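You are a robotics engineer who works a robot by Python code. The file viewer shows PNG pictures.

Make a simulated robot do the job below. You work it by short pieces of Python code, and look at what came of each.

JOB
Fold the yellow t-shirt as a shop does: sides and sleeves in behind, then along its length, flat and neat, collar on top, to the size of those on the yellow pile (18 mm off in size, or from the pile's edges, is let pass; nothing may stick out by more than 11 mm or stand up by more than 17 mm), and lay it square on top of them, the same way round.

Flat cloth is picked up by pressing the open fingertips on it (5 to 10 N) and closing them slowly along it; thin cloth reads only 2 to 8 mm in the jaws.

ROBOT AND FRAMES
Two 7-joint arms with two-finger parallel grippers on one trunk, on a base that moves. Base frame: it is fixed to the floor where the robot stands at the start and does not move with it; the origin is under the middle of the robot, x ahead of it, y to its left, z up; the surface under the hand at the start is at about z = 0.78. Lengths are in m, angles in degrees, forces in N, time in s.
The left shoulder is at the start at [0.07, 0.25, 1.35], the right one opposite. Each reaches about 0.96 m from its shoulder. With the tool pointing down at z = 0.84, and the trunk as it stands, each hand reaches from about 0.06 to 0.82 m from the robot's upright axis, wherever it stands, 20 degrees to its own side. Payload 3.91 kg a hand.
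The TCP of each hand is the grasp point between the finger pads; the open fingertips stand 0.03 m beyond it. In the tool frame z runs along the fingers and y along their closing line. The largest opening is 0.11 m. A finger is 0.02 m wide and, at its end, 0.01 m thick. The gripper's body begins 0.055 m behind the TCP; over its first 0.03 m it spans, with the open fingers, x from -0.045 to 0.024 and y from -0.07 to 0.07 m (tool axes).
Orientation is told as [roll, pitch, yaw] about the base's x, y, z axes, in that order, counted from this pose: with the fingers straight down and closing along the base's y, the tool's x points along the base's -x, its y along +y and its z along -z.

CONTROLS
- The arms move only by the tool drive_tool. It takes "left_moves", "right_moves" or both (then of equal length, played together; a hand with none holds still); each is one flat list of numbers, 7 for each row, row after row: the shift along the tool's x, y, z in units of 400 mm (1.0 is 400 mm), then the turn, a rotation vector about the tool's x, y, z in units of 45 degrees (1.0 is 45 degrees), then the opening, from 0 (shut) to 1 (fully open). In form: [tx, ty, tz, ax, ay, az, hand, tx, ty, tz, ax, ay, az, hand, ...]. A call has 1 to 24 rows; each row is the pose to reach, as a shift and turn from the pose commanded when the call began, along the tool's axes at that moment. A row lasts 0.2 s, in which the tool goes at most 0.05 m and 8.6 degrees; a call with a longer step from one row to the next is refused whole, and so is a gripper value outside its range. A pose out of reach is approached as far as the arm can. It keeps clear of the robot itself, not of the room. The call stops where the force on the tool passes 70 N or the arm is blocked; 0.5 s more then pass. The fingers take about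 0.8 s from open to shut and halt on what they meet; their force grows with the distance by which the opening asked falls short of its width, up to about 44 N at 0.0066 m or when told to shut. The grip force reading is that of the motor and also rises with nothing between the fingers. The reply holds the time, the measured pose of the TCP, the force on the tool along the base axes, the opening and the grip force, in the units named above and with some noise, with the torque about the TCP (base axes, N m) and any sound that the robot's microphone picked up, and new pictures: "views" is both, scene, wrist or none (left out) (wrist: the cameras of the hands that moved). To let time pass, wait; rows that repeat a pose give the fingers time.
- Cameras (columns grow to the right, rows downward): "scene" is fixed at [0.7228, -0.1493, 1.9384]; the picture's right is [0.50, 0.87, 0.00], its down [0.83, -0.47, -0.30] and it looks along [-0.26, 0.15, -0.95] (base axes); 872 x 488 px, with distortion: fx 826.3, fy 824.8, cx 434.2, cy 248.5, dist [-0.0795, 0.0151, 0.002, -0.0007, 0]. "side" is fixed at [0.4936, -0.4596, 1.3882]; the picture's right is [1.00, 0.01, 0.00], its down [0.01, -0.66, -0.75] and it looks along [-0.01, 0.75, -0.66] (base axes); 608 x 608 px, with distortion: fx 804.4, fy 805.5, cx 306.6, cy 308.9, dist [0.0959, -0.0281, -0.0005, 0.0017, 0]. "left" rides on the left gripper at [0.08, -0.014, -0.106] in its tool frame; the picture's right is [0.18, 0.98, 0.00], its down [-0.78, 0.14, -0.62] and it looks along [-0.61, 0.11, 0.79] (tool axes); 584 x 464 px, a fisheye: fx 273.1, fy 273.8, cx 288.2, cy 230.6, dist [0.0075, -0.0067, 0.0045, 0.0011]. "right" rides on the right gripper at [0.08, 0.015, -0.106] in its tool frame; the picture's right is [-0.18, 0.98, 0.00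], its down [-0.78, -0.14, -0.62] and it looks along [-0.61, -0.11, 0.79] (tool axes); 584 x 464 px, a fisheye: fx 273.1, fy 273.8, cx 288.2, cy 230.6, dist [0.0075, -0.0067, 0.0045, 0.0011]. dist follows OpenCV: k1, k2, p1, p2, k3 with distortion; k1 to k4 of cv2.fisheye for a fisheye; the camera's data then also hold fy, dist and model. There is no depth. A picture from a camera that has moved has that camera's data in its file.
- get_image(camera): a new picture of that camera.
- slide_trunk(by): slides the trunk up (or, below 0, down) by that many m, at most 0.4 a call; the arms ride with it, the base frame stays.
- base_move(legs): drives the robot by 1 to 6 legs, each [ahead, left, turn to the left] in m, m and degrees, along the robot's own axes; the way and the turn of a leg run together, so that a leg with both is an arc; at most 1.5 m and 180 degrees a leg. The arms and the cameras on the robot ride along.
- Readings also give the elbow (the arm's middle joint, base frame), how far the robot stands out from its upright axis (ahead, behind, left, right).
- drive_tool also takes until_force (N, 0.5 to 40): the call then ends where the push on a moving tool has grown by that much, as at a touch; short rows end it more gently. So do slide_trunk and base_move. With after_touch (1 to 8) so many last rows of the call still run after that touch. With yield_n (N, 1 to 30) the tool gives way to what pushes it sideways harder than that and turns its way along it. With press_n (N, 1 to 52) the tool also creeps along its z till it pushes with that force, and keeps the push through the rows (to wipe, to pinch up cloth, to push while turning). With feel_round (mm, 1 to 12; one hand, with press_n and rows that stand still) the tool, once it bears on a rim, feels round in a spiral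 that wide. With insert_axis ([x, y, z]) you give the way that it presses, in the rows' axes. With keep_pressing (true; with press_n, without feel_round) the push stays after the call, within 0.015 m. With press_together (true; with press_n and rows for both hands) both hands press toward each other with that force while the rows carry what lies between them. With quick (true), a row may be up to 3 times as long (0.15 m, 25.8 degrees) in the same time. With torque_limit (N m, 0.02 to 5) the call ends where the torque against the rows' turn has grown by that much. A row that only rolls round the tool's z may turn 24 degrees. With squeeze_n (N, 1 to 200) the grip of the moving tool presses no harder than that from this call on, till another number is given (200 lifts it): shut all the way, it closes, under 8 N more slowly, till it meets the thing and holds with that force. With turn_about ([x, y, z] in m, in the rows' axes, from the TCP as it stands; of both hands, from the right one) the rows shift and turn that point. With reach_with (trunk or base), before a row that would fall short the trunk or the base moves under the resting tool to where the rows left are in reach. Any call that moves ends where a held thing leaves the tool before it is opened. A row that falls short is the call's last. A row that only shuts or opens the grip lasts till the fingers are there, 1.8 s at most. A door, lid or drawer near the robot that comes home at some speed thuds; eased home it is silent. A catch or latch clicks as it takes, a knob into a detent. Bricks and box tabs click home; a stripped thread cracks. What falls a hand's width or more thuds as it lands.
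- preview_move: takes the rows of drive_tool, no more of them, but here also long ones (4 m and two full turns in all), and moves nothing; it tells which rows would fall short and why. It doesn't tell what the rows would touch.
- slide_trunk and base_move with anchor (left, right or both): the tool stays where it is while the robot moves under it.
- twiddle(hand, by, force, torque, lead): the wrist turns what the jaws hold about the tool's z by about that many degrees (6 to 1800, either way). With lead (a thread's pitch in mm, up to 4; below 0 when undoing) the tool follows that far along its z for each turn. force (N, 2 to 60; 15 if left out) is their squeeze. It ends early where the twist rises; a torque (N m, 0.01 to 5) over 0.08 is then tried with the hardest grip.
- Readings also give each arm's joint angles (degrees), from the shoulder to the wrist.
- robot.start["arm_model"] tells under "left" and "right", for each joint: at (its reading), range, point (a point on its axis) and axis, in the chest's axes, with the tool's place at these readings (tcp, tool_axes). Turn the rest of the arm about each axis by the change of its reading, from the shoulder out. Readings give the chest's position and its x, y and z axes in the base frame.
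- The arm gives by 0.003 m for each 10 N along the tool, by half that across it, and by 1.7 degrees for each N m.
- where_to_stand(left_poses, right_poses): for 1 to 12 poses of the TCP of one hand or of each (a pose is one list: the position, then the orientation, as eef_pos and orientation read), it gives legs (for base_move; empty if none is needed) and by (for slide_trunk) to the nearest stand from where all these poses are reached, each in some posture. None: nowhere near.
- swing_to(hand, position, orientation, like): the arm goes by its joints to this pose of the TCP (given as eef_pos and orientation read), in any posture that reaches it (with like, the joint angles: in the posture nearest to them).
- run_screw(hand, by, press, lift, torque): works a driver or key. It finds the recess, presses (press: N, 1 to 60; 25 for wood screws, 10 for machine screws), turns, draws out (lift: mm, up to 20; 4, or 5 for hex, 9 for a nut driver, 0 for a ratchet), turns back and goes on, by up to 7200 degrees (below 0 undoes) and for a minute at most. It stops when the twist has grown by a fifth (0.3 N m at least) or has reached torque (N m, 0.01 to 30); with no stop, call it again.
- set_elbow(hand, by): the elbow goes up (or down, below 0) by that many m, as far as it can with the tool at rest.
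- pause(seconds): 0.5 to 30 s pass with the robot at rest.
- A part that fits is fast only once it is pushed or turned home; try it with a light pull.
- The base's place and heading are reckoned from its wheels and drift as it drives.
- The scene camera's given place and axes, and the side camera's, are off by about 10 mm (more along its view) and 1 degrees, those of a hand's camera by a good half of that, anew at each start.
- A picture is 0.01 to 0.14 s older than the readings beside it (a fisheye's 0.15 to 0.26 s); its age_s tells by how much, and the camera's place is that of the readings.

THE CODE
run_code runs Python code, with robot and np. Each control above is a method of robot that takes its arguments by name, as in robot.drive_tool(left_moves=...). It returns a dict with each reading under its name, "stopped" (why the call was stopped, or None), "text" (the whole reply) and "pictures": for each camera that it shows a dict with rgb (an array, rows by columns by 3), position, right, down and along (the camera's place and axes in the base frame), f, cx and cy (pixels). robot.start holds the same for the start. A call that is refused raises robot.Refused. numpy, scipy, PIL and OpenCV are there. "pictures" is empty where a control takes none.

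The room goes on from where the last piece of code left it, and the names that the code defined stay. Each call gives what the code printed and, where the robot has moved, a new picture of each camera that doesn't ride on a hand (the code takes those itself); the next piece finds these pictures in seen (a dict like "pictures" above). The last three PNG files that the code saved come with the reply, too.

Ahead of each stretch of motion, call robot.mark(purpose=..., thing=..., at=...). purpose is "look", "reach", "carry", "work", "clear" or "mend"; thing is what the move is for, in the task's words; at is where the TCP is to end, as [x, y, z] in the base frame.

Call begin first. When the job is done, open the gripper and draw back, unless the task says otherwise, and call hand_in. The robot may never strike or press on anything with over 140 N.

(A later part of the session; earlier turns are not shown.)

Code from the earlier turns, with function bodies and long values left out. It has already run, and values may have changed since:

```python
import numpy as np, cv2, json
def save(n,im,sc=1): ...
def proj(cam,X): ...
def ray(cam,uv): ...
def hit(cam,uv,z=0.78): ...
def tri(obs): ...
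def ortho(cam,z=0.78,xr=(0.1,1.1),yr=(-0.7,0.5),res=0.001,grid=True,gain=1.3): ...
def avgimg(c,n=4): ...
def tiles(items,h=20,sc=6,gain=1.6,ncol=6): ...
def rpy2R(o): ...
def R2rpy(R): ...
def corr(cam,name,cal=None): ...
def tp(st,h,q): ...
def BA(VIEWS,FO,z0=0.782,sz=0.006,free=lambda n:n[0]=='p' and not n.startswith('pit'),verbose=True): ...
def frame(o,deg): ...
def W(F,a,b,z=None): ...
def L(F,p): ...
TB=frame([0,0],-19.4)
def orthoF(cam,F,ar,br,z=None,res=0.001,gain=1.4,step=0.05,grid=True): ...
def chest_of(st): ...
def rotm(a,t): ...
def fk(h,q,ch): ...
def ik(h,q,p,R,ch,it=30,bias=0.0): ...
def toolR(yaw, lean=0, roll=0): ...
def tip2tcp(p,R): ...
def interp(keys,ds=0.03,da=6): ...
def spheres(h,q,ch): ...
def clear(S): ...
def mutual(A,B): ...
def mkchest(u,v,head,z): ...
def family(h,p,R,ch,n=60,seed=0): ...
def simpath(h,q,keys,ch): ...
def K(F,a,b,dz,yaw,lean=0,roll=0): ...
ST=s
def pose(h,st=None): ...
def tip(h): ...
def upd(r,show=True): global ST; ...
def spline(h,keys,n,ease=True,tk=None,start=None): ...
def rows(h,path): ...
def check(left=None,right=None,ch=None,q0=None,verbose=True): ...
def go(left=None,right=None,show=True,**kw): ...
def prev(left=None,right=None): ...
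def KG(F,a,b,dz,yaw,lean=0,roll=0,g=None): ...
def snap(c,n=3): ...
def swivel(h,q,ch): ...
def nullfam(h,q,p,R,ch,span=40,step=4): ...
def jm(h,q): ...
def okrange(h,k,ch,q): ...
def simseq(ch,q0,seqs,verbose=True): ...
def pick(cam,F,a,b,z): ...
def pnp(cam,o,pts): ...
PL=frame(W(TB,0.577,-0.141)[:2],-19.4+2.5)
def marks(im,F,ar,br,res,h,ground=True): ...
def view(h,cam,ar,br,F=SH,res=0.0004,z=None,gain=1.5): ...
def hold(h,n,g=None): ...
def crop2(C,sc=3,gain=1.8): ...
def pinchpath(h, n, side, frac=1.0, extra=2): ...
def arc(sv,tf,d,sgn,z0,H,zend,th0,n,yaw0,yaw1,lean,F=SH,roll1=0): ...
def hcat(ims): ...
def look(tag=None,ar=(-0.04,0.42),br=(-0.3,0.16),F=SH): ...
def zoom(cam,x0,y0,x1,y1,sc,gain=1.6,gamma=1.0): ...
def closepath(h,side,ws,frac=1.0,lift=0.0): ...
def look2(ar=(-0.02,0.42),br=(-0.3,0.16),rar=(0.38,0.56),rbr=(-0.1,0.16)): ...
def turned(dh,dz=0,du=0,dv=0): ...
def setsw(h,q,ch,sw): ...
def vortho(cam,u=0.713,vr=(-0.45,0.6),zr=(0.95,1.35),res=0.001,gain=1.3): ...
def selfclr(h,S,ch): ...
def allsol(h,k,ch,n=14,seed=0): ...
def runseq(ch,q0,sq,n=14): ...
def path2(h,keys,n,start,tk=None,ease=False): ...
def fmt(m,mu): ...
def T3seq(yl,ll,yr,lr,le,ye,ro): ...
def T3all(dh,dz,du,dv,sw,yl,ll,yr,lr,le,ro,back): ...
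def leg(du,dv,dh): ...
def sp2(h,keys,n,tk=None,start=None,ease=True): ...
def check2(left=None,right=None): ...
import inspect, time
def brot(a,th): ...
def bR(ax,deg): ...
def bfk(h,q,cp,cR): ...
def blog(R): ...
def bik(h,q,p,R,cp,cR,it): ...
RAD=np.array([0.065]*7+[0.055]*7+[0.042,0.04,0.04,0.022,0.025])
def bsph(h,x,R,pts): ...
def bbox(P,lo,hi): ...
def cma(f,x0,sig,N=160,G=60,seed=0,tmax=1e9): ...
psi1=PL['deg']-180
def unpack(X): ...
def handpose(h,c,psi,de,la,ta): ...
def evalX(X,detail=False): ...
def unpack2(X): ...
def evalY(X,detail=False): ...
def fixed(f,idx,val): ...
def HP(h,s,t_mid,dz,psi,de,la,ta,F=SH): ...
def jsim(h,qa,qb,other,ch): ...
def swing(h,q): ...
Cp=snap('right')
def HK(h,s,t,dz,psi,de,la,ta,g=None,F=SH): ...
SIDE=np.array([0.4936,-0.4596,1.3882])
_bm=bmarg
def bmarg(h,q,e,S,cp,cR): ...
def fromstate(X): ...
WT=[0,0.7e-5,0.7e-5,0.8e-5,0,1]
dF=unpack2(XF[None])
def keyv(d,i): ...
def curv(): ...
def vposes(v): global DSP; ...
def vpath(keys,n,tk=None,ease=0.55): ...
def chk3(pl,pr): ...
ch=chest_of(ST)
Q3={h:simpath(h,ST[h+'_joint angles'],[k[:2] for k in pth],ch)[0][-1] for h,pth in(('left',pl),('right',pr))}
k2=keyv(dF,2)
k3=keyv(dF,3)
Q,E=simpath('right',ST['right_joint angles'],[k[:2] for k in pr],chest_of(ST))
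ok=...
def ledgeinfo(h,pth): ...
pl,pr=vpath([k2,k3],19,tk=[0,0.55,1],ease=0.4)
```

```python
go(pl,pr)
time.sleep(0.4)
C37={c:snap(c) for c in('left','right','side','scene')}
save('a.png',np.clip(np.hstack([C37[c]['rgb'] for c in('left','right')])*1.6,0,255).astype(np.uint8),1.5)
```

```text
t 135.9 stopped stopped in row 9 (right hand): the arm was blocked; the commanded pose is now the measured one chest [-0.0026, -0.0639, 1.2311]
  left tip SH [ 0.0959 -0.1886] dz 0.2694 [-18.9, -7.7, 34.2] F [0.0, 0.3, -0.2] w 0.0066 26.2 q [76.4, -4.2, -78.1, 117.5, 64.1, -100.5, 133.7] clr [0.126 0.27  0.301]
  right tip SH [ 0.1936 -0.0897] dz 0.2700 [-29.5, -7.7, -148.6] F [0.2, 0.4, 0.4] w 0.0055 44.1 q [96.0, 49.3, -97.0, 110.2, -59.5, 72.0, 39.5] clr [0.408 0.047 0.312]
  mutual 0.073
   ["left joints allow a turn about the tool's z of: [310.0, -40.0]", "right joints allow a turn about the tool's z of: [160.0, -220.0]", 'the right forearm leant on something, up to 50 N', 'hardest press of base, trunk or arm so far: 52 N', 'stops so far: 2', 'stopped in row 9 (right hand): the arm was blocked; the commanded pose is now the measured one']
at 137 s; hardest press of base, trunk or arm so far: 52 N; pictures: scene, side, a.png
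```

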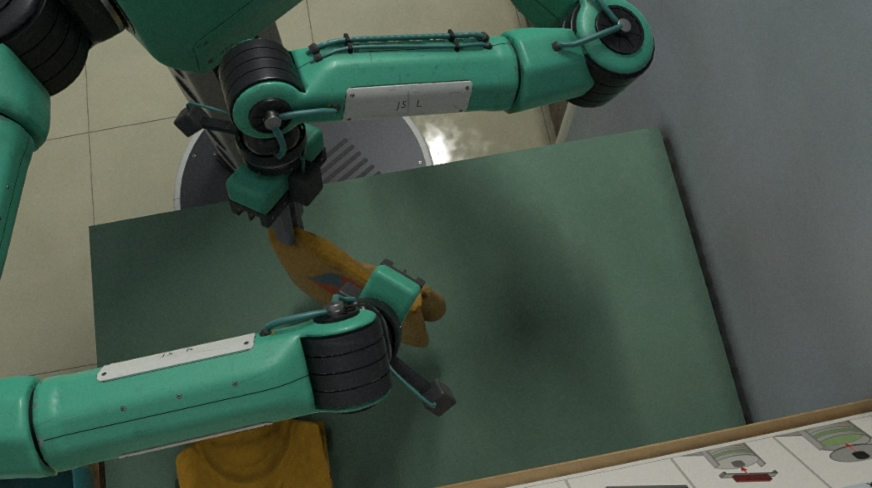

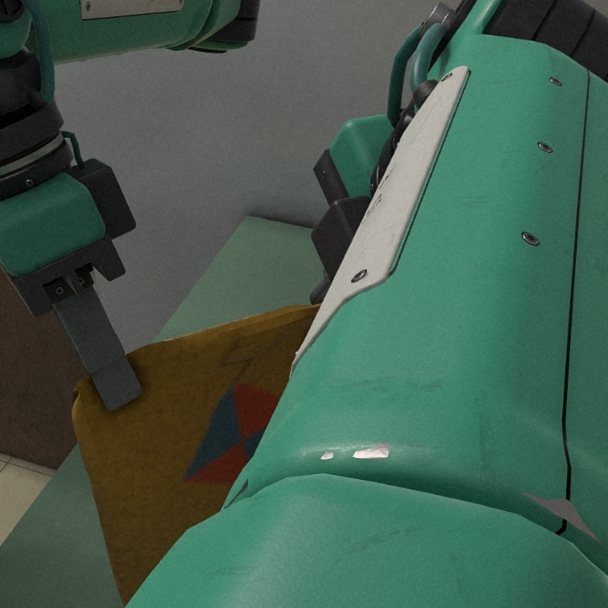

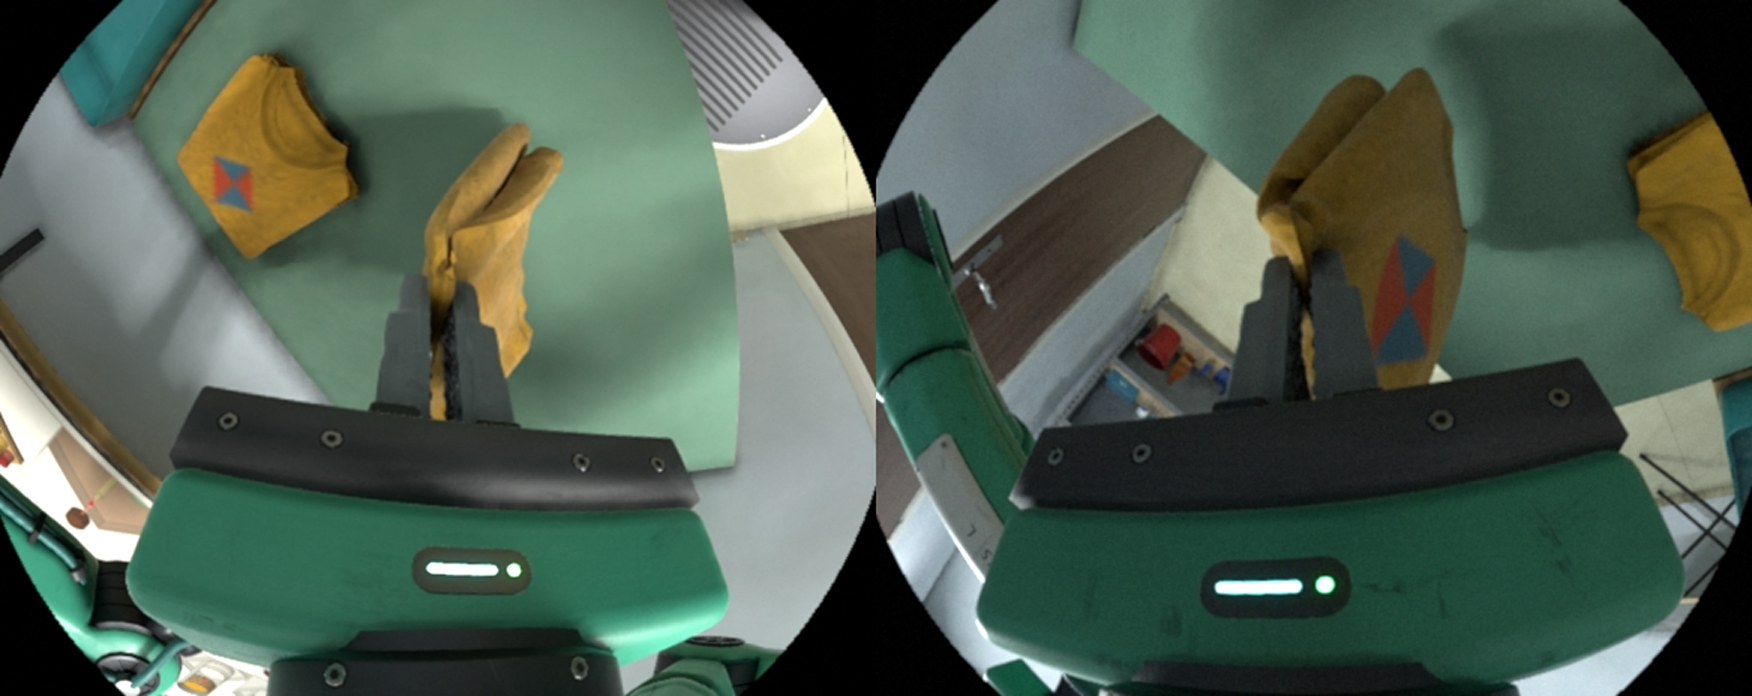

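```python
print({k:ST[k] for k in ST if 'elbow' in k or 'robot' in k or 'chest' in k})
ch=chest_of(ST);x,R,pts,_=fk('right',ST['right_joint angles'],ch)
for i in(1,3,5):print(i,np.round(L(TB,pts[i]),3),np.round(pts[i][2],3))
print('side cam TB',L(TB,SIDE), (np.linalg.norm(spheres('right',ST['right_joint angles'],ch)[:,:3]-SIDE,axis=1)-RAD).min())
save('a.png',np.clip(C37['right']['rgb'][230:464,400:584]*2.0,0,255).astype(np.uint8),5)
# which earlier hand pictures have the side camera or the space below it in view?
cands={}
for nm,v in list(globals().items()):
    if isinstance(v,dict):
        for c in('left','right'):
            if c in v and isinstance(v[c],dict) and 'rgb' in v[c]: cands[nm+c[0]]=v[c]
cands['Cp']=Cp
for c in('left','right'):
    if c in robot.start['pictures']:cands['start'+c[0]]=corr(robot.start['pictures'][c],c)
for nm,c in cands.items():
    o=[]
    for P in(SIDE,SIDE-[0,0.1,0.2],SIDE-[0,0.15,0.5]):
        d=P-np.array(c['position']);a=np.degrees(np.arccos(d@np.array(c['along'])/np.linalg.norm(d)));uv=proj(c,P[None])[0];o.append((int(a),*np.round(uv).astype(int).tolist()))
    if any(a<62 and 0<v<330 for a,u,v in o):print(nm,o)
```

```text
{'left_elbow': [0.3949, 0.233, 1.1421], 'right_elbow': [0.461, -0.5139, 1.258], 'robot x, y, heading': [-0.0023, -0.0708, 13.9], 'chest position': [-0.0026, -0.0639, 1.2311], 'chest axes': [[0.9716, 0.2366, -0.0005], [-0.2366, 0.9716, -0.0062], [-0.001, 0.0062, 1.0]]}
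1 [ 0.21  -0.235] 1.233
3 [ 0.598 -0.328] 1.262
5 [0.595 0.042] 1.238
side cam TB [ 0.61823596 -0.2695504 ] 0.07534558617780693
Pr [(91, -1000, -1000), (70, -23, 377), (48, 55, 237)]
P0r [(91, -1000, -1000), (70, -23, 377), (48, 55, 237)]
C0r [(92, -1000, -1000), (71, -26, 379), (49, 52, 236)]
C1r [(91, -1000, -1000), (70, -12, 392), (47, 60, 235)]
C1br [(91, -1000, -1000), (70, -12, 392), (47, 60, 235)]
C10l [(82, -1000, -1000), (72, -12, 421), (58, 8, 259)]
C17l [(84, -1000, -1000), (74, -1000, -1000), (61, -8, 253)]
C18l [(93, -1000, -1000), (81, -1000, -1000), (59, 14, 305)]
C19l [(95, -1000, -1000), (83, -1000, -1000), (61, 7, 317)]
C20l [(95, -1000, -1000), (83, -1000, -1000), (61, 4, 313)]
C21l [(92, -1000, -1000), (80, -1000, -1000), (60, 4, 285)]
C22l [(85, -1000, -1000), (75, -1000, -1000), (59, 5, 259)]
C24l [(80, -1000, -1000), (70, -55, 197), (58, 36, 102)]
C26l [(67, 68, 475), (55, 78, 394), (42, 94, 286)]
Cal [(68, 50, 464), (56, 66, 384), (42, 90, 276)]
Cbl [(66, 119, 507), (53, 116, 424), (39, 116, 311)]
C27l [(55, 301, 496), (39, 278, 422), (20, 254, 322)]
Cqr [(82, -1000, -1000), (67, 517, 464), (51, 521, 308)]
C36r [(65, 412, 524), (52, 441, 431), (38, 450, 317)]
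Cp [(82, -1000, -1000), (67, 518, 463), (51, 520, 308)]
startr [(92, -1000, -1000), (71, -26, 379), (49, 52, 236)]
at 137 s; hardest press of base, trunk or arm so far: 52 N; pictures: a.png
```

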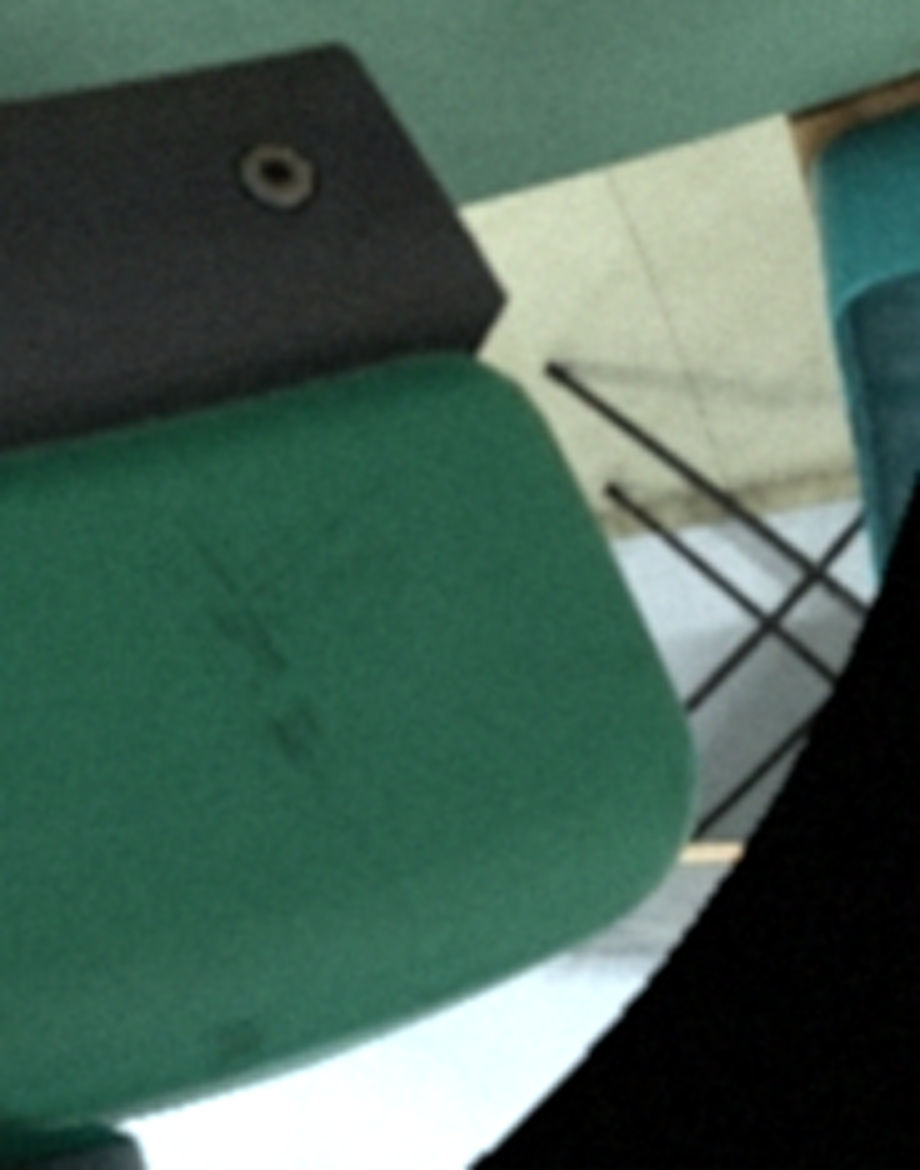

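```python
def mk(c,g=1.7):
    im=np.clip(c['rgb']*g,0,255).astype(np.uint8).copy()
    for P,col in((W(TB,0.653,-0.351,1.26),(255,0,255)),(W(TB,0.653,-0.351,1.0),(255,255,0)),(W(TB,0.713,-0.347,1.115),(255,0,0))):
        uv=proj(c,P[None])[0]
        if 0<uv[0]<584 and 0<uv[1]<464:cv2.circle(im,(int(uv[0]),int(uv[1])),4,col,1)
    return im
for nm,c in cands.items():
    o=[]
    for P in(W(TB,0.653,-0.351,1.26),W(TB,0.653,-0.351,1.05)):
        d=P-np.array(c['position']);a=np.degrees(np.arccos(d@np.array(c['along'])/np.linalg.norm(d)));uv=proj(c,P[None])[0];o.append((int(a),*np.round(uv).astype(int).tolist()))
    if any(a<66 and 0<v<464 and 0<u<584 for a,u,v in o):print(nm,o)
save('a.png',np.hstack([mk(cands['C27l']),mk(cands['C26l'])]),1.6)
save('b.png',np.hstack([mk(C37['left']),mk(cands['startr'])]),1.6)
save('c.png',np.hstack([mk(cands['C36r']),mk(cands['C30r'])]),1.6)
```

```text
Pr [(77, -1000, -1000), (56, 26, 303)]
P0r [(77, -1000, -1000), (56, 26, 303)]
C0r [(78, -1000, -1000), (57, 22, 303)]
C1r [(77, -1000, -1000), (55, 33, 308)]
C1br [(77, -1000, -1000), (55, 33, 308)]
C10l [(76, -1000, -1000), (64, 2, 350)]
C22l [(78, -1000, -1000), (65, 4, 372)]
C26l [(58, 79, 420), (49, 80, 346)]
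Cal [(59, 64, 410), (50, 71, 337)]
Cbl [(57, 120, 450), (47, 112, 375)]
C27l [(44, 287, 445), (30, 269, 376)]
C28l [(51, 389, 455), (37, 357, 397)]
C29l [(53, 394, 465), (39, 352, 407)]
Cqr [(72, 513, 504), (59, 527, 388)]
C30r [(52, 367, 469), (38, 380, 392)]
C31r [(52, 366, 469), (38, 379, 392)]
C32r [(52, 366, 469), (38, 379, 392)]
C33r [(63, 363, 527), (49, 370, 453)]
C36r [(57, 438, 461), (44, 447, 374)]
Cp [(72, 514, 503), (59, 526, 387)]
startr [(78, -1000, -1000), (57, 22, 303)]
at 137 s; hardest press of base, trunk or arm so far: 52 N; pictures: a.png, b.png, c.png
```

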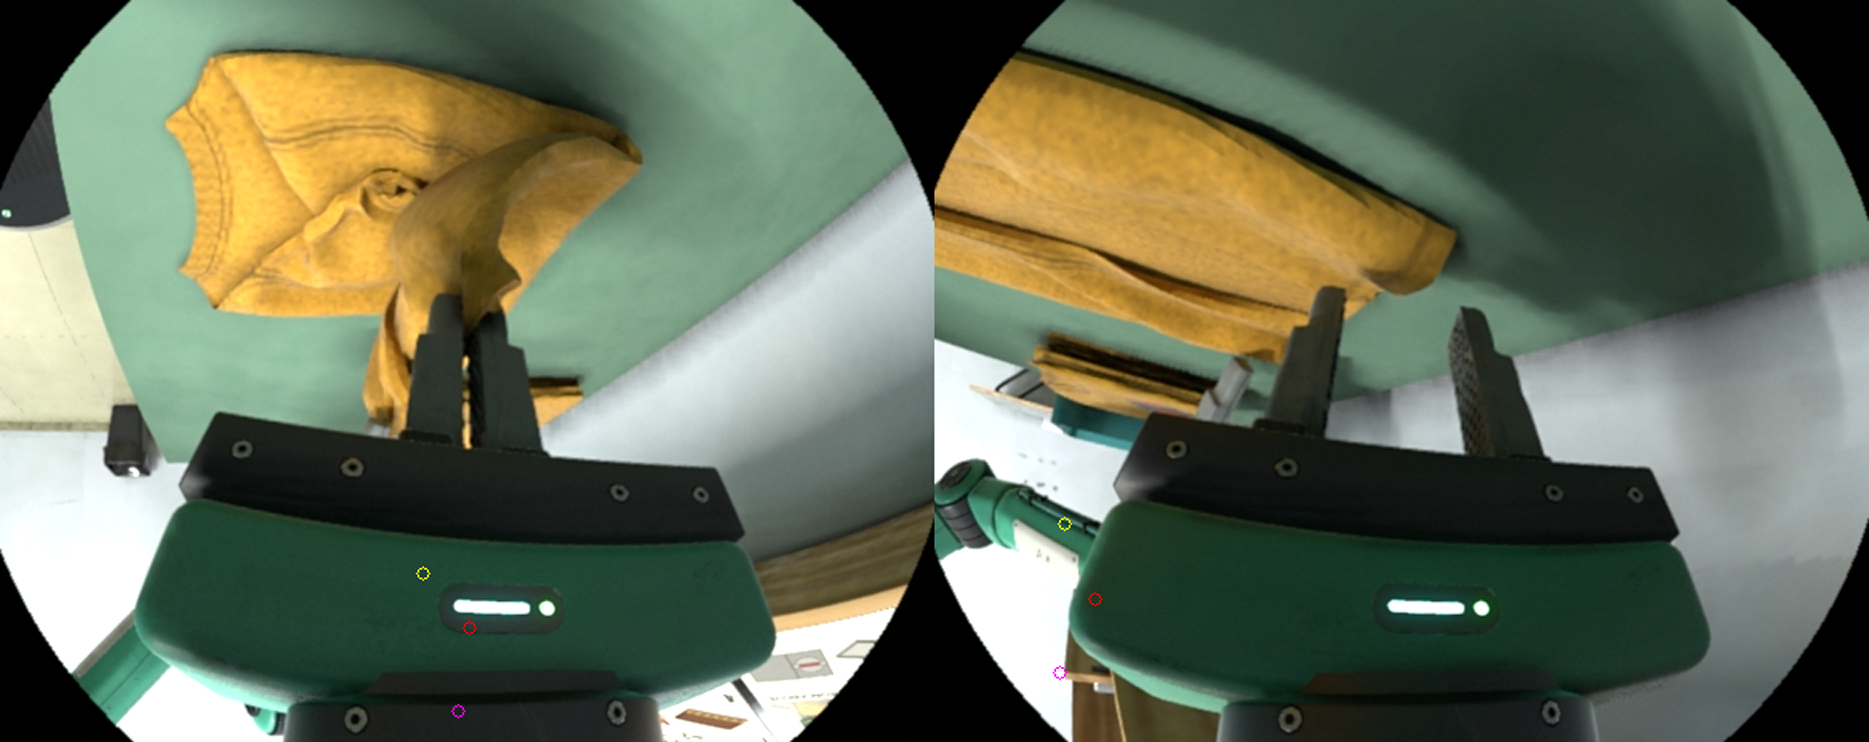

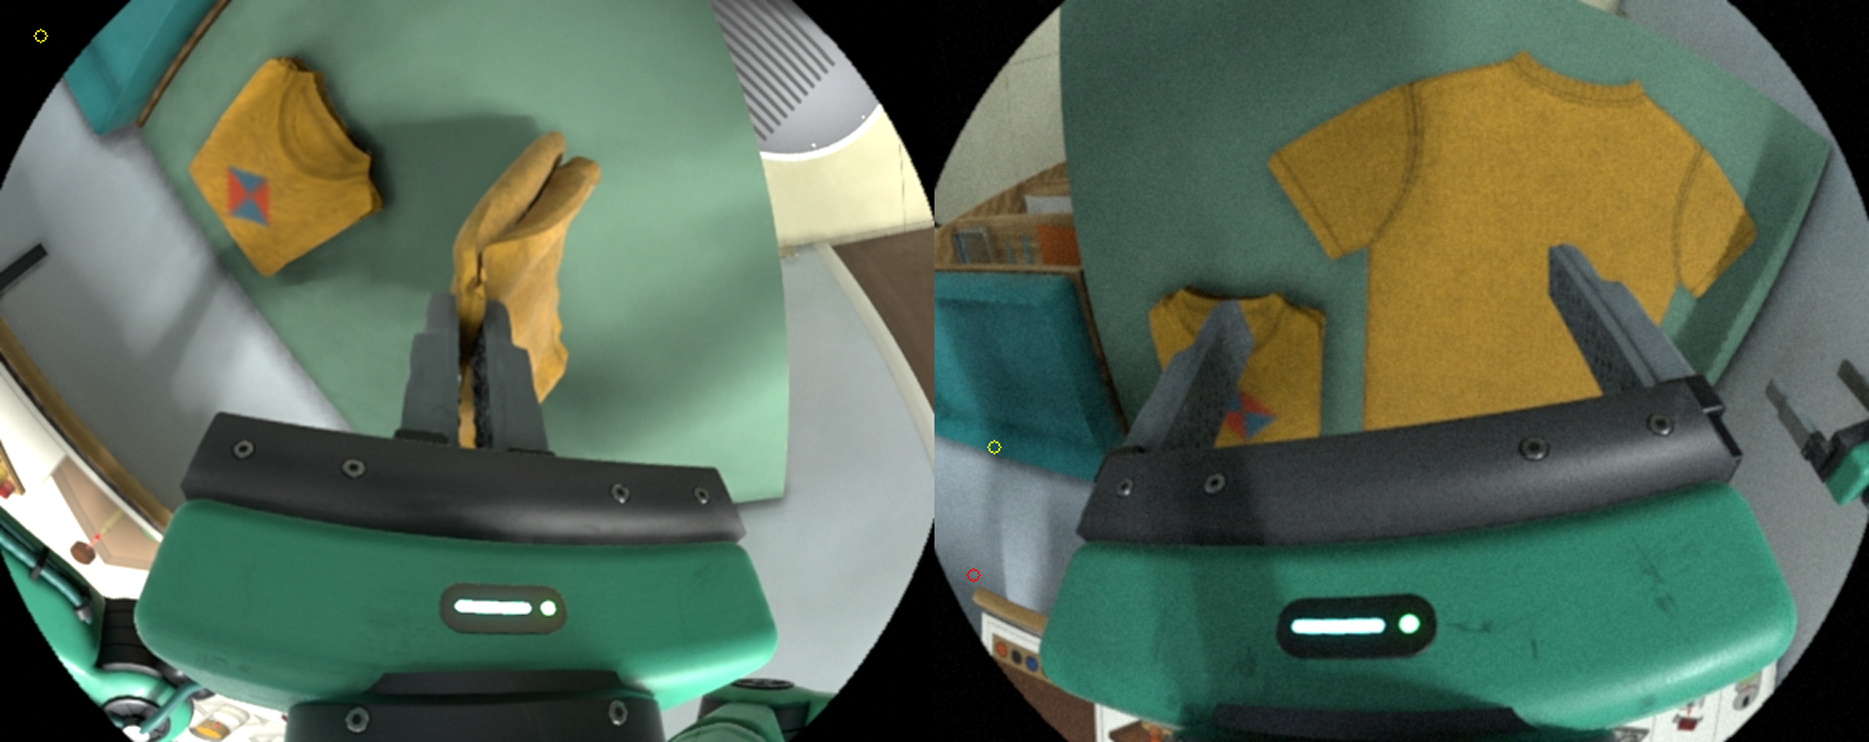

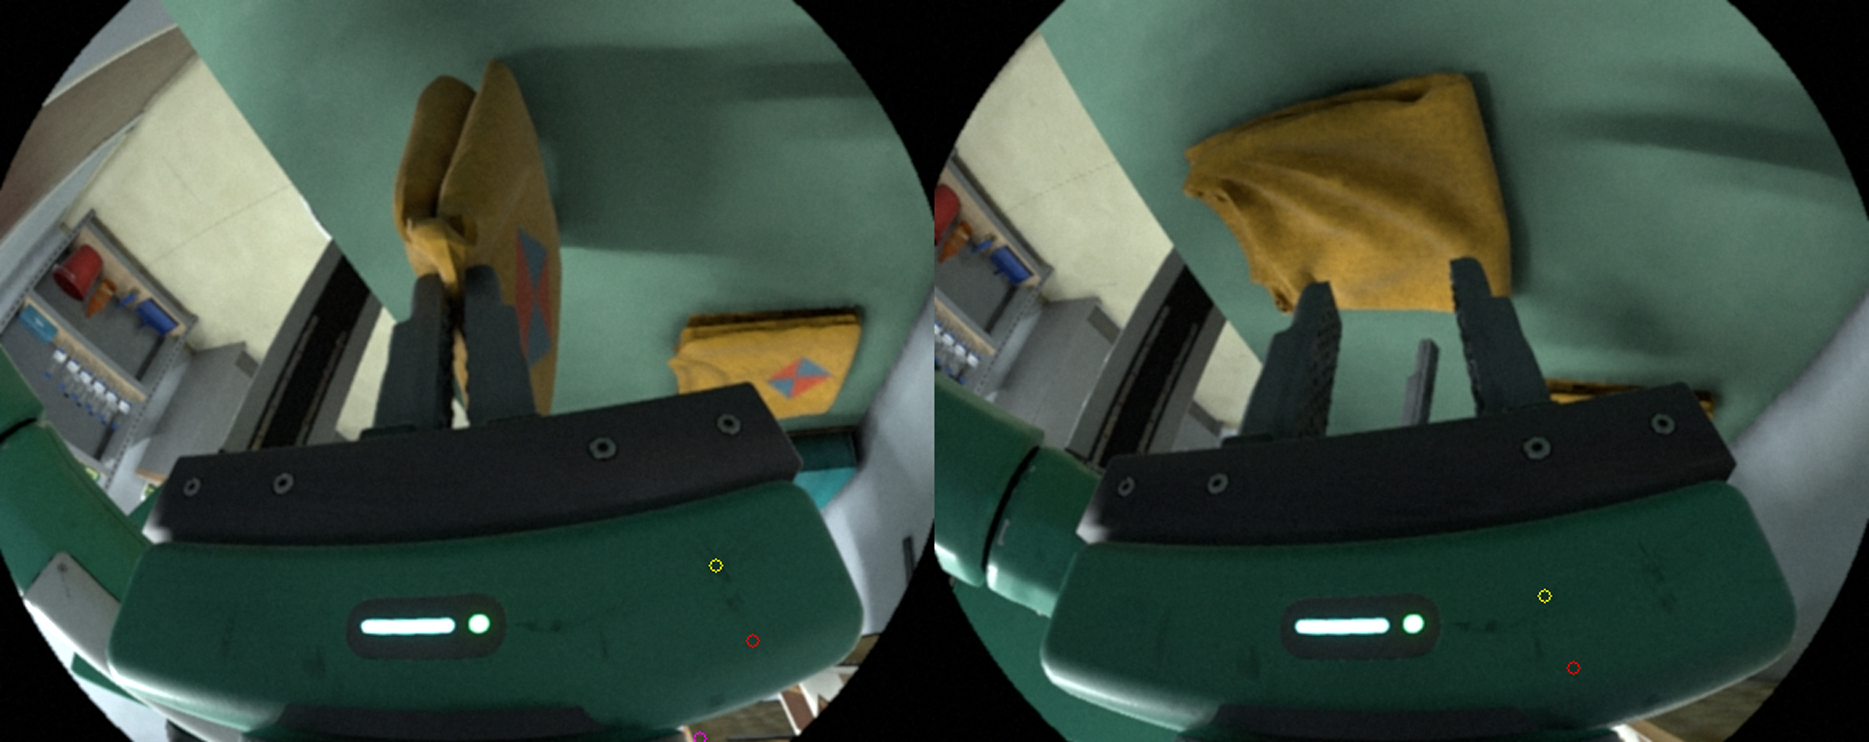

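```python
def rect(c,target,fov=50,n=600,g=1.3):
    o=np.array(c['position']);f=target-o;f/=np.linalg.norm(f);r_=np.cross(f,[0,0,1]);r_/=np.linalg.norm(r_);d=np.cross(f,r_);k=np.tan(np.radians(fov/2))
    A,B=np.meshgrid(np.linspace(-k,k,n),np.linspace(-k,k,n));uv=proj(c,o+f+A[...,None]*r_+B[...,None]*d).astype(np.float32)
    im=np.clip(cv2.remap(c['rgb'],uv[...,0],uv[...,1],cv2.INTER_CUBIC)*g,0,255).astype(np.uint8)
    def px(P): q=P-o;return (int((q@r_/(q@f)/k+1)*n/2),int((q@d/(q@f)/k+1)*n/2))
    for P,col in((W(TB,0.653,-0.351,1.26),(255,0,255)),(W(TB,0.713,-0.347,1.115),(255,0,0)),(W(TB,0.713,-0.0,1.115),(255,0,0))): cv2.circle(im,px(P),5,col,1)
    return im
T=W(TB,0.68,-0.35,1.22)
save('a.png',np.vstack([np.hstack([rect(cands[k],T) for k in('C26l','Cal','Cbl')]),np.hstack([rect(cands['startr'],W(TB,0.72,-0.3,1.1),70,g=2),rect(cands['C36r'],T,g=2),rect(C37['left'],W(TB,0.72,-0.1,1.2),80,g=1.3)])]))
print([ (k,np.round(L(TB,cands[k]['position']),3),round(cands[k]['position'][2],3)) for k in('C26l','Cal','Cbl','startr','C36r')])
```

```text
[('C26l', array([0.684, 0.412]), np.float64(0.884)), ('Cal', array([0.683, 0.391]), np.float64(0.85)), ('Cbl', array([0.649, 0.384]), np.float64(0.89)), ('startr', array([0.35, 0.  ]), np.float64(1.186)), ('C36r', array([0.562, 0.346]), np.float64(1.12))]
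at 137 s; hardest press of base, trunk or arm so far: 52 N; pictures: a.png
```

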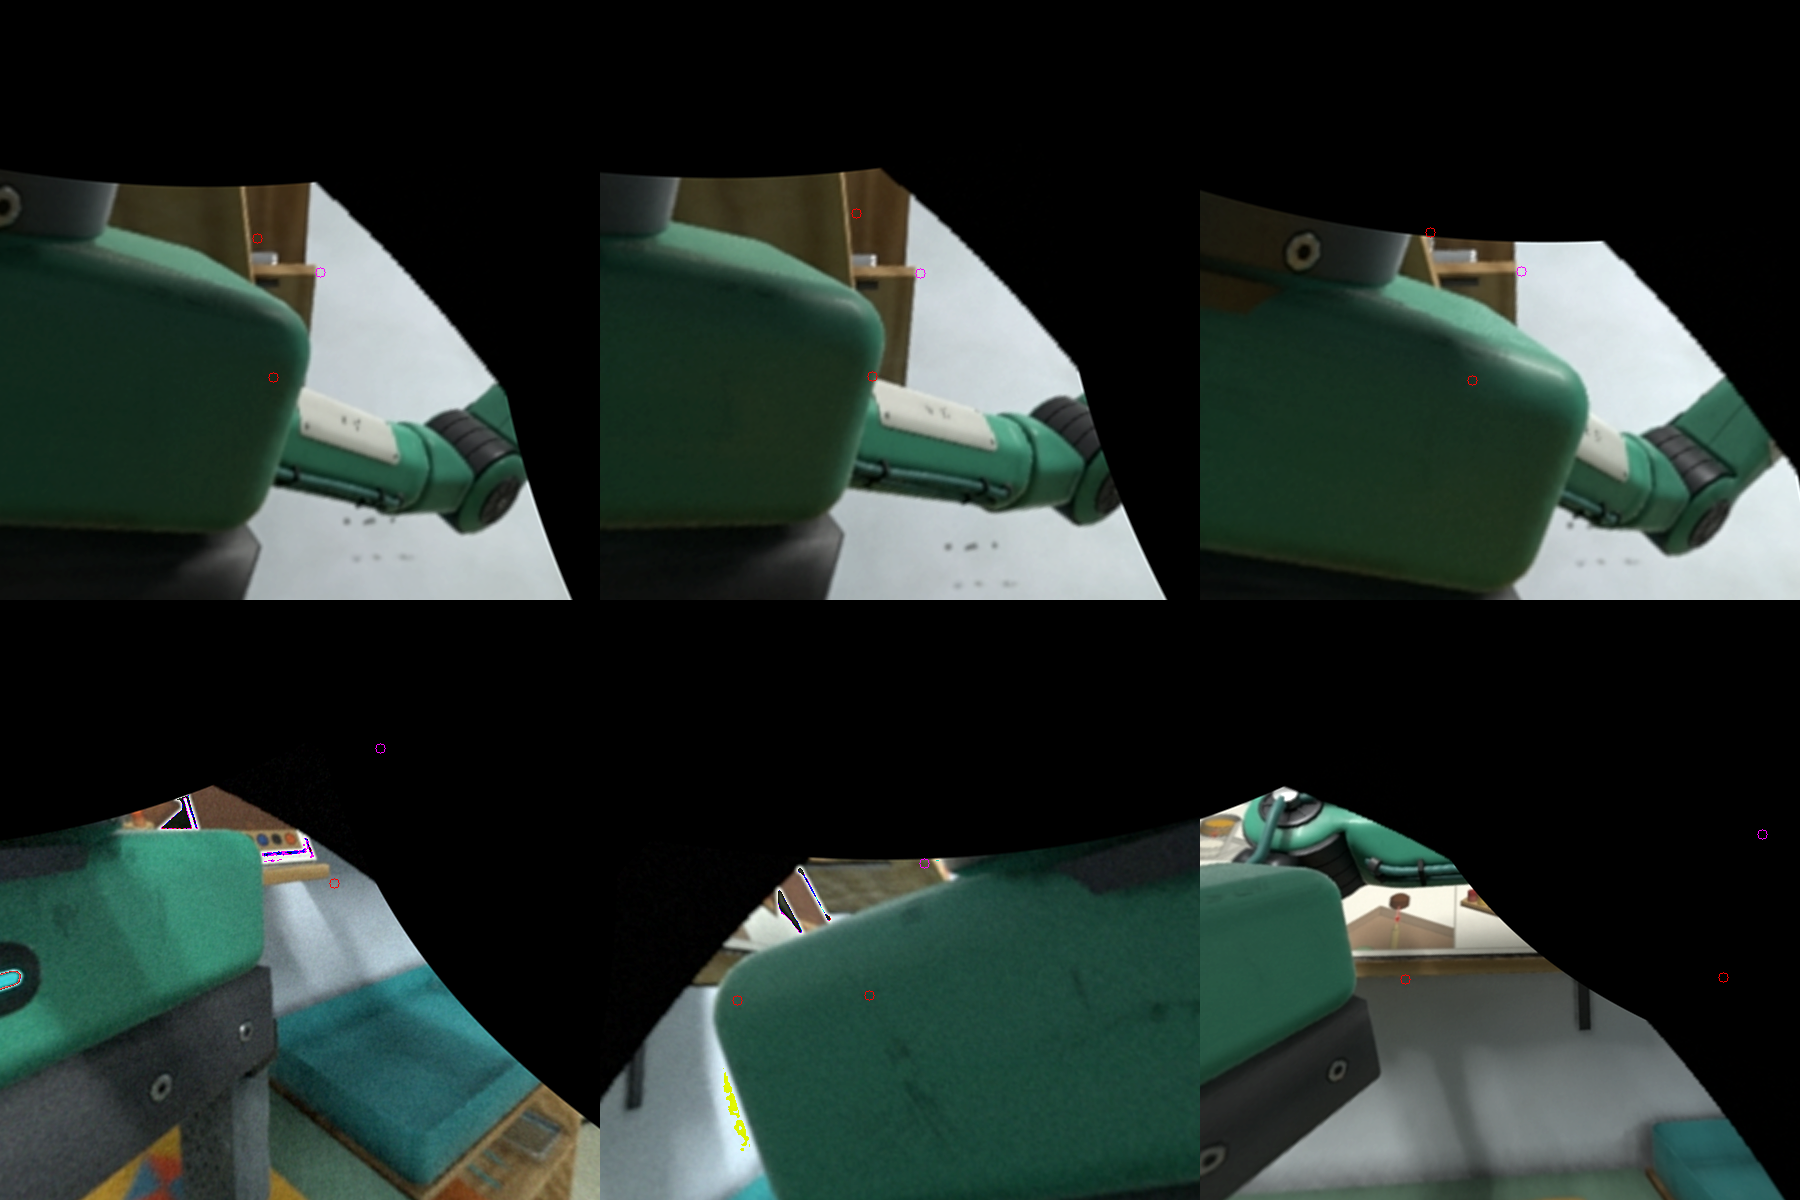

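```python
def shelf2(S,r):
    uv=L(TB,S[...,:3]);return np.sqrt(np.maximum(0.645-uv[...,0],0)**2+np.maximum(uv[...,1]+0.345,0)**2+np.maximum(1.19-S[...,2],0)**2)-r
def binclr(S,r):
    uv=L(TB,S[...,:3]);return np.sqrt(np.maximum(0.55-uv[...,0],0)**2+np.maximum(uv[...,1]+0.345,0)**2+np.maximum(S[...,2]-0.93,0)**2)-r
def bmarg(h,q,e,S,cp,cR):
    m=_bm(h,q,e,S,cp,cR);m[:,5]=np.minimum(m[:,5],(np.linalg.norm(S-SIDE,axis=2)-RAD).min(1)-0.06)
    m[:,1]=np.minimum(m[:,1],(q[:,1]+11)*0.004)
    return np.concatenate([m,np.minimum(shelf2(S,RAD).min(1)-0.04,binclr(S,RAD).min(1)-0.03)[:,None]],1)
_clear=clear
def clear(S):
    w,l,t=_clear(S);return w,min(l,shelf2(S,S[:,3]).min()),min(t,binclr(S,S[:,3]).min())
v0=curv();print(np.round(v0,3))
b0=np.array([*L(TB,np.array(ST['robot x, y, heading'][:2])),13.9]);CZ=1.233
q00={h:np.array(ST[h+'_joint angles']) for h in('left','right')}
def chB(st): 
    a=np.radians(st[...,2]);return np.concatenate([TB['o']+st[...,:1]*TB['e1']+st[...,1:2]*TB['e2']+0.006*np.stack([np.cos(a),np.sin(a)],-1),np.full(a.shape+(1,),CZ)],-1),bR('z',st[...,2])
P5=L(TB,W(PL,0.0,0));P6=L(TB,W(PL,0.135,0));P7=L(TB,W(PL,0.228,0));P8=L(TB,W(PL,0.255,0))
def unpack3(X):
    N=len(X);Bs=X[:,:3];V=np.zeros((N,7,10));V[:]=v0;dh=Bs[:,2]-b0[2]
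    V[:,0,:2]=Bs[:,:2]+(bR('z',dh)[:,:2,:2]@(v0[:2]-b0[:2]));V[:,0,3]=v0[3]+dh
    V[:,1:3,:2]=X[:,3:7].reshape(N,2,2);V[:,1:3,2]=[1.062,1.068];V[:,1,3]=V[:,0,3]*0.62+psi1*0.38;V[:,2,3]=V[:,0,3]*0.25+psi1*0.75
    V[:,3:,3]=psi1;V[:,3,:3]=[*P5,1.06];V[:,4,:3]=[*P6,0.96];V[:,5,:3]=[*P7,0.83];V[:,6,:3]=[*P8,0.83]
    V[:,1:6,[5,6,8,9]]=X[:,7:27].reshape(N,5,4);V[:,6,4:]=V[:,5,4:]
    return Bs,V
T3=np.concatenate([np.arange(0,16)/3,[6]]);BL3=np.array([np.interp(T3,np.arange(7),r) for r in np.eye(7)]).T;K3=[0,3,6,9,12,15,16]
def evalZ(X,detail=False):
    Bs,V=unpack3(X);N=len(X);U=np.einsum('tk,nkj->ntj',BL3,V);cp,cR=chB(Bs);M={};S={};Q={};pen=0
    for h,o in(('left',4),('right',7)):
        P,R=handpose(h,U[...,:3],U[...,3],U[...,o],U[...,o+1],U[...,o+2]);q=np.tile(q00[h],(N,1));M[h]=[];S[h]=[];Q[h]=[]
        for i in range(len(T3)):
            qn,e,x,Rx,pts=bik(h,q,P[:,i],R[:,i],cp,cR,2);pen=pen+0.5e-6*((qn-q)**2).sum(1);q=qn
            s=bsph(h,x,Rx,pts);S[h].append(s);m=bmarg(h,q,e,s,cp,cR)
            if i==16:m=m+0.015
            M[h].append(m);Q[h].append(q)
        dl=V[:,:6,o+1]-(11 if h=='left' else -14);ta=V[:,:6,o+2]
        pen=pen+WT[1]*(dl**2).mean(1)+WT[2]*dl[:,-1]**2+0.1e-5*(ta**2).mean(1)+WT[3]*ta[:,-1]**2+1e-6*((np.diff(dl,axis=1)**2).sum(1)+(np.diff(ta,axis=1)**2).sum(1))
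    mu=np.stack([(np.linalg.norm(a[:,3:,None]-b[:,None,3:],axis=3)-RAD[3:,None]-RAD[None,3:]).min((1,2)) for a,b in zip(S['left'],S['right'])],1)
    A=np.concatenate([np.stack(M[h],1).reshape(N,-1) for h in M]+[mu-0.025],1)
    sc=np.minimum(A.min(1),0.025)+0.15*np.minimum(A,0).sum(1)
    pen=pen+np.maximum(0.30-np.hypot(Bs[:,0]-0.27,Bs[:,1]+0.26),0)*2+np.maximum(Bs[:,0]-0.065,0)+np.maximum(Bs[:,1]-0.16,0)
    far=V[:,:3,0]+0.105*np.abs(np.sin(np.radians(V[:,:3,3]+19.4)))
    pen=pen+0.03*(np.diff(V[:,:4,:2],axis=1)**2).sum((1,2))+np.maximum(far[:,0]-0.565,0)+np.maximum(far[:,1:]-0.585,0).sum(1)*0.5
    if detail:
        print('score %.4f min %.4f pen %.4f'%((sc-pen)[0],A.min(),pen[0]),'stand',np.round(Bs[0],3));np.set_printoptions(suppress=True,linewidth=170);print(np.round(V[0],3));print(' mut',np.round(mu[0,K3],3))
        for h in M:
            print(' ',h,'marg(err,j,el,wall,ledge,tab,self,sh2)',np.round(np.stack(M[h],1)[0].min(0),3))
            for i in range(7):print('     q%d'%i,np.round(Q[h][K3[i]][0]))
    return sc-pen
WT=[0,0.6e-5,0.6e-5,0.8e-5]
x=np.array([0.04,0.06,-18,0.46,-0.11,0.52,-0.13, 12,0,-16,28, 18,13,-21,29, 17,30,-29,31, 15,46,-34,44, 15,28,-25,29],float)
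s3=np.array([0.02,0.03,6]+[0.03]*4+[6]*20,float)
BZ=cma(evalZ,x,s3,N=120,G=200,tmax=40);evalZ(BZ[1][None],True)
```

```text
[  0.454   0.04    1.045 -59.234   0.808   8.133 -18.723  -3.701  -8.83   29.208]
score -0.0079 min 0.0238 pen 0.0317 stand [ -0.01    0.16  -30.475]
[[   0.374   -0.066    1.045 -103.609    0.808    8.133  -18.723   -3.701   -8.83    29.208]
 [   0.422   -0.1      1.062 -139.06     0.808   14.585   -6.439   -3.701   -8.362   30.248]
 [   0.498   -0.125    1.068 -173.577    0.808   21.063   10.023   -3.701  -10.478   35.489]
 [   0.577   -0.141    1.06  -196.9      0.808   24.126   29.052   -3.701  -14.646   42.941]
 [   0.712   -0.135    0.96  -196.9      0.808   16.289   52.231   -3.701   -8.491   54.755]
 [   0.805   -0.131    0.83  -196.9      0.808   15.494   32.955   -3.701    5.89    34.741]
 [   0.832   -0.13     0.83  -196.9      0.808   15.494   32.955   -3.701    5.89    34.741]]
 mut [0.071 0.08  0.097 0.106 0.077 0.05  0.05 ]
  left marg(err,j,el,wall,ledge,tab,self,sh2) [0.052 0.024 0.032 0.049 0.024 0.066 0.024 0.226]
     q0 [  76.   -3.  -78.  118.   64. -100.  134.]
     q1 [ 83.   1. -79. 112.  73. -97.  91.]
     q2 [ 89.   7. -83. 106.  69. -89.  43.]
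     q3 [ 90.  12. -90. 100.  57. -73.  11.]
     q4 [  83.    7. -103.   82.   29.  -66.   13.]
     q5 [  74.   -4. -100.   40.   59.  -44.  -19.]
     q6 [ 73.  -8. -98.  28.  65. -42. -30.]
  right marg(err,j,el,wall,ledge,tab,self,sh2) [0.056 0.024 0.069 0.539 0.024 0.063 0.079 0.024]
     q0 [ 96.  49. -97. 110. -60.  72.  40.]
     q1 [ 100.   60. -100.  113.  -68.   61.   67.]
     q2 [ 103.   65. -104.  115.  -85.   49.  102.]
     q3 [ 101.   63. -106.  114. -109.   41.  135.]
     q4 [  83.   47. -103.   93. -144.   30.  157.]
     q5 [  81.   18. -113.   51. -110.   38.  134.]
     q6 [  79.   13. -111.   40. -104.   37.  125.]
at 137 s; hardest press of base, trunk or arm so far: 52 N; pictures: none, as the robot has not moved
```

```python
srcZ=inspect.getsource(evalZ).replace("np.minimum(A.min(1),0.025)","np.minimum(A.min(1),0.018)").replace("    far=V","    pen=pen+0.06*((Bs[:,:2]-b0[:2])**2).sum(1)+1e-6*(Bs[:,2]-b0[2])**2+3e-4*sum(np.maximum(48-Q[h][15][:,3],0) for h in Q)\n    far=V")
exec(srcZ)
WT=[0,0.5e-5,0.5e-5,0.9e-5]
BZ=cma(evalZ,x,s3,N=120,G=250,tmax=40,seed=1);evalZ(BZ[1][None],True)
Bs,V=unpack3(BZ[1][None]);Bs=Bs[0];V=V[0]
# clearance while the base moves
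for f in np.linspace(0,1,7):
    chf=chB(b0+(Bs-b0)*f);print(round(f,2),[np.round(clear(spheres(h,q00[h],chf)),3).tolist() for h in q00],'sh2 %.3f'%shelf2(spheres('right',q00['right'],chf),RAD).min(),'side %.3f'%(np.linalg.norm(spheres('right',q00['right'],chf)[:,:3]-SIDE,axis=1)-RAD).min())
```

```text
score -0.0151 min 0.0180 pen 0.0331 stand [ -0.014   0.074 -26.029]
[[   0.386   -0.121    1.045  -99.163    0.808    8.133  -18.723   -3.701   -8.83    29.208]
 [   0.418   -0.138    1.062 -136.303    0.808   13.055   -7.033   -3.701   -9.144   30.49 ]
 [   0.485   -0.142    1.068 -172.466    0.808   19.268    8.45    -3.701  -13.311   35.517]
 [   0.577   -0.141    1.06  -196.9      0.808   21.621   27.507   -3.701  -20.181   40.751]
 [   0.712   -0.135    0.96  -196.9      0.808   15.962   49.312   -3.701  -15.806   51.934]
 [   0.805   -0.131    0.83  -196.9      0.808   16.912   30.445   -3.701    5.086   32.766]
 [   0.832   -0.13     0.83  -196.9      0.808   16.912   30.445   -3.701    5.086   32.766]]
 mut [0.071 0.079 0.098 0.112 0.091 0.054 0.054]
  left marg(err,j,el,wall,ledge,tab,self,sh2) [0.054 0.024 0.061 0.066 0.018 0.07  0.018 0.228]
     q0 [  76.   -3.  -78.  118.   64. -100.  134.]
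     q1 [ 82.   2. -78. 115.  75. -97.  91.]
     q2 [ 87.  11. -81. 112.  71. -90.  42.]
     q3 [ 88.  18. -87. 105.  60. -74.   5.]
     q4 [ 81.  13. -99.  88.  30. -64.   6.]
     q5 [ 74.   3. -97.  48.  62. -44. -26.]
     q6 [ 73.  -1. -95.  37.  67. -42. -35.]
  right marg(err,j,el,wall,ledge,tab,self,sh2) [0.057 0.018 0.089 0.597 0.018 0.067 0.075 0.018]
     q0 [ 96.  49. -97. 110. -60.  72.  40.]
     q1 [ 100.   61. -100.  117.  -69.   59.   72.]
     q2 [ 103.   66. -104.  122.  -88.   48.  111.]
     q3 [ 100.   62. -106.  119. -111.   42.  144.]
     q4 [  84.   47. -104.   96. -140.   30.  158.]
     q5 [  81.   19. -112.   57. -115.   43.  143.]
     q6 [  80.   14. -111.   47. -109.   42.  136.]
0.0 [[0.127, 0.263, 0.305], [0.408, -0.024, 0.263]] sh2 -0.024 side 0.076
0.17 [[0.138, 0.266, 0.305], [0.456, 0.013, 0.265]] sh2 0.013 side 0.085
0.33 [[0.154, 0.273, 0.305], [0.499, 0.045, 0.267]] sh2 0.055 side 0.097
0.5 [[0.175, 0.242, 0.305], [0.536, 0.051, 0.273]] sh2 0.084 side 0.110
0.67 [[0.197, 0.215, 0.305], [0.573, 0.066, 0.257]] sh2 0.108 side 0.123
0.83 [[0.18, 0.195, 0.305], [0.608, 0.088, 0.233]] sh2 0.128 side 0.134
1.0 [[0.166, 0.18, 0.305], [0.641, 0.119, 0.22]] sh2 0.139 side 0.143
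at 137 s; hardest press of base, trunk or arm so far: 52 N; pictures: none, as the robot has not moved
```

```python
l1=leg(-0.025,0.012,0)
l2=leg(Bs[0]-b0[0]+0.025,Bs[1]-b0[1]-0.012,Bs[2]-b0[2])
robot.mark(purpose='mend',thing='right elbow off the shelf corner, yellow t-shirt on toward the pile',at=[float(v) for v in vposes(V[0])[1][0]])
r=robot.base_move(legs=[l1,l2]);upd(r);print(ST['robot x, y, heading'],L(TB,np.array(ST['robot x, y, heading'][:2])),np.round(curv(),3))
time.sleep(0.8)
C38={c:snap(c) for c in('left','right','side','scene')}
save('a.png',np.clip(np.hstack([C38[c]['rgb'] for c in('left','right')])*1.6,0,255).astype(np.uint8),1.5)
```

```text
t 139.4 stopped None chest [0.0163, 0.0714, 1.2309]
  left tip SH [-0.011 -0.314] dz 0.2682 [-18.5, -7.8, -7.4] F [0.7, 0.1, -0.4] w 0.0066 26.3 q [76.5, -4.1, -78.0, 118.0, 64.1, -100.7, 134.1] clr [0.17  0.176 0.302]
  right tip SH [ 0.1275 -0.3049] dz 0.2685 [-30.0, -7.7, 169.8] F [0.0, 0.4, 0.2] w 0.0055 43.7 q [96.1, 49.2, -97.0, 110.6, -59.6, 71.8, 40.1] clr [0.654 0.13  0.213]
  mutual 0.072
   ['the right forearm leant on something, up to 47 N', 'hardest press of base, trunk or arm so far: 52 N', 'stops so far: 2']
[0.0082, 0.078, -27.9] [-0.01817414  0.07629509] [   0.382   -0.137    1.044 -100.872    0.872    8.219  -18.323   -3.751   -8.873   29.702]
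at 141 s; hardest press of base, trunk or arm so far: 52 N; pictures: scene, side, a.png
```

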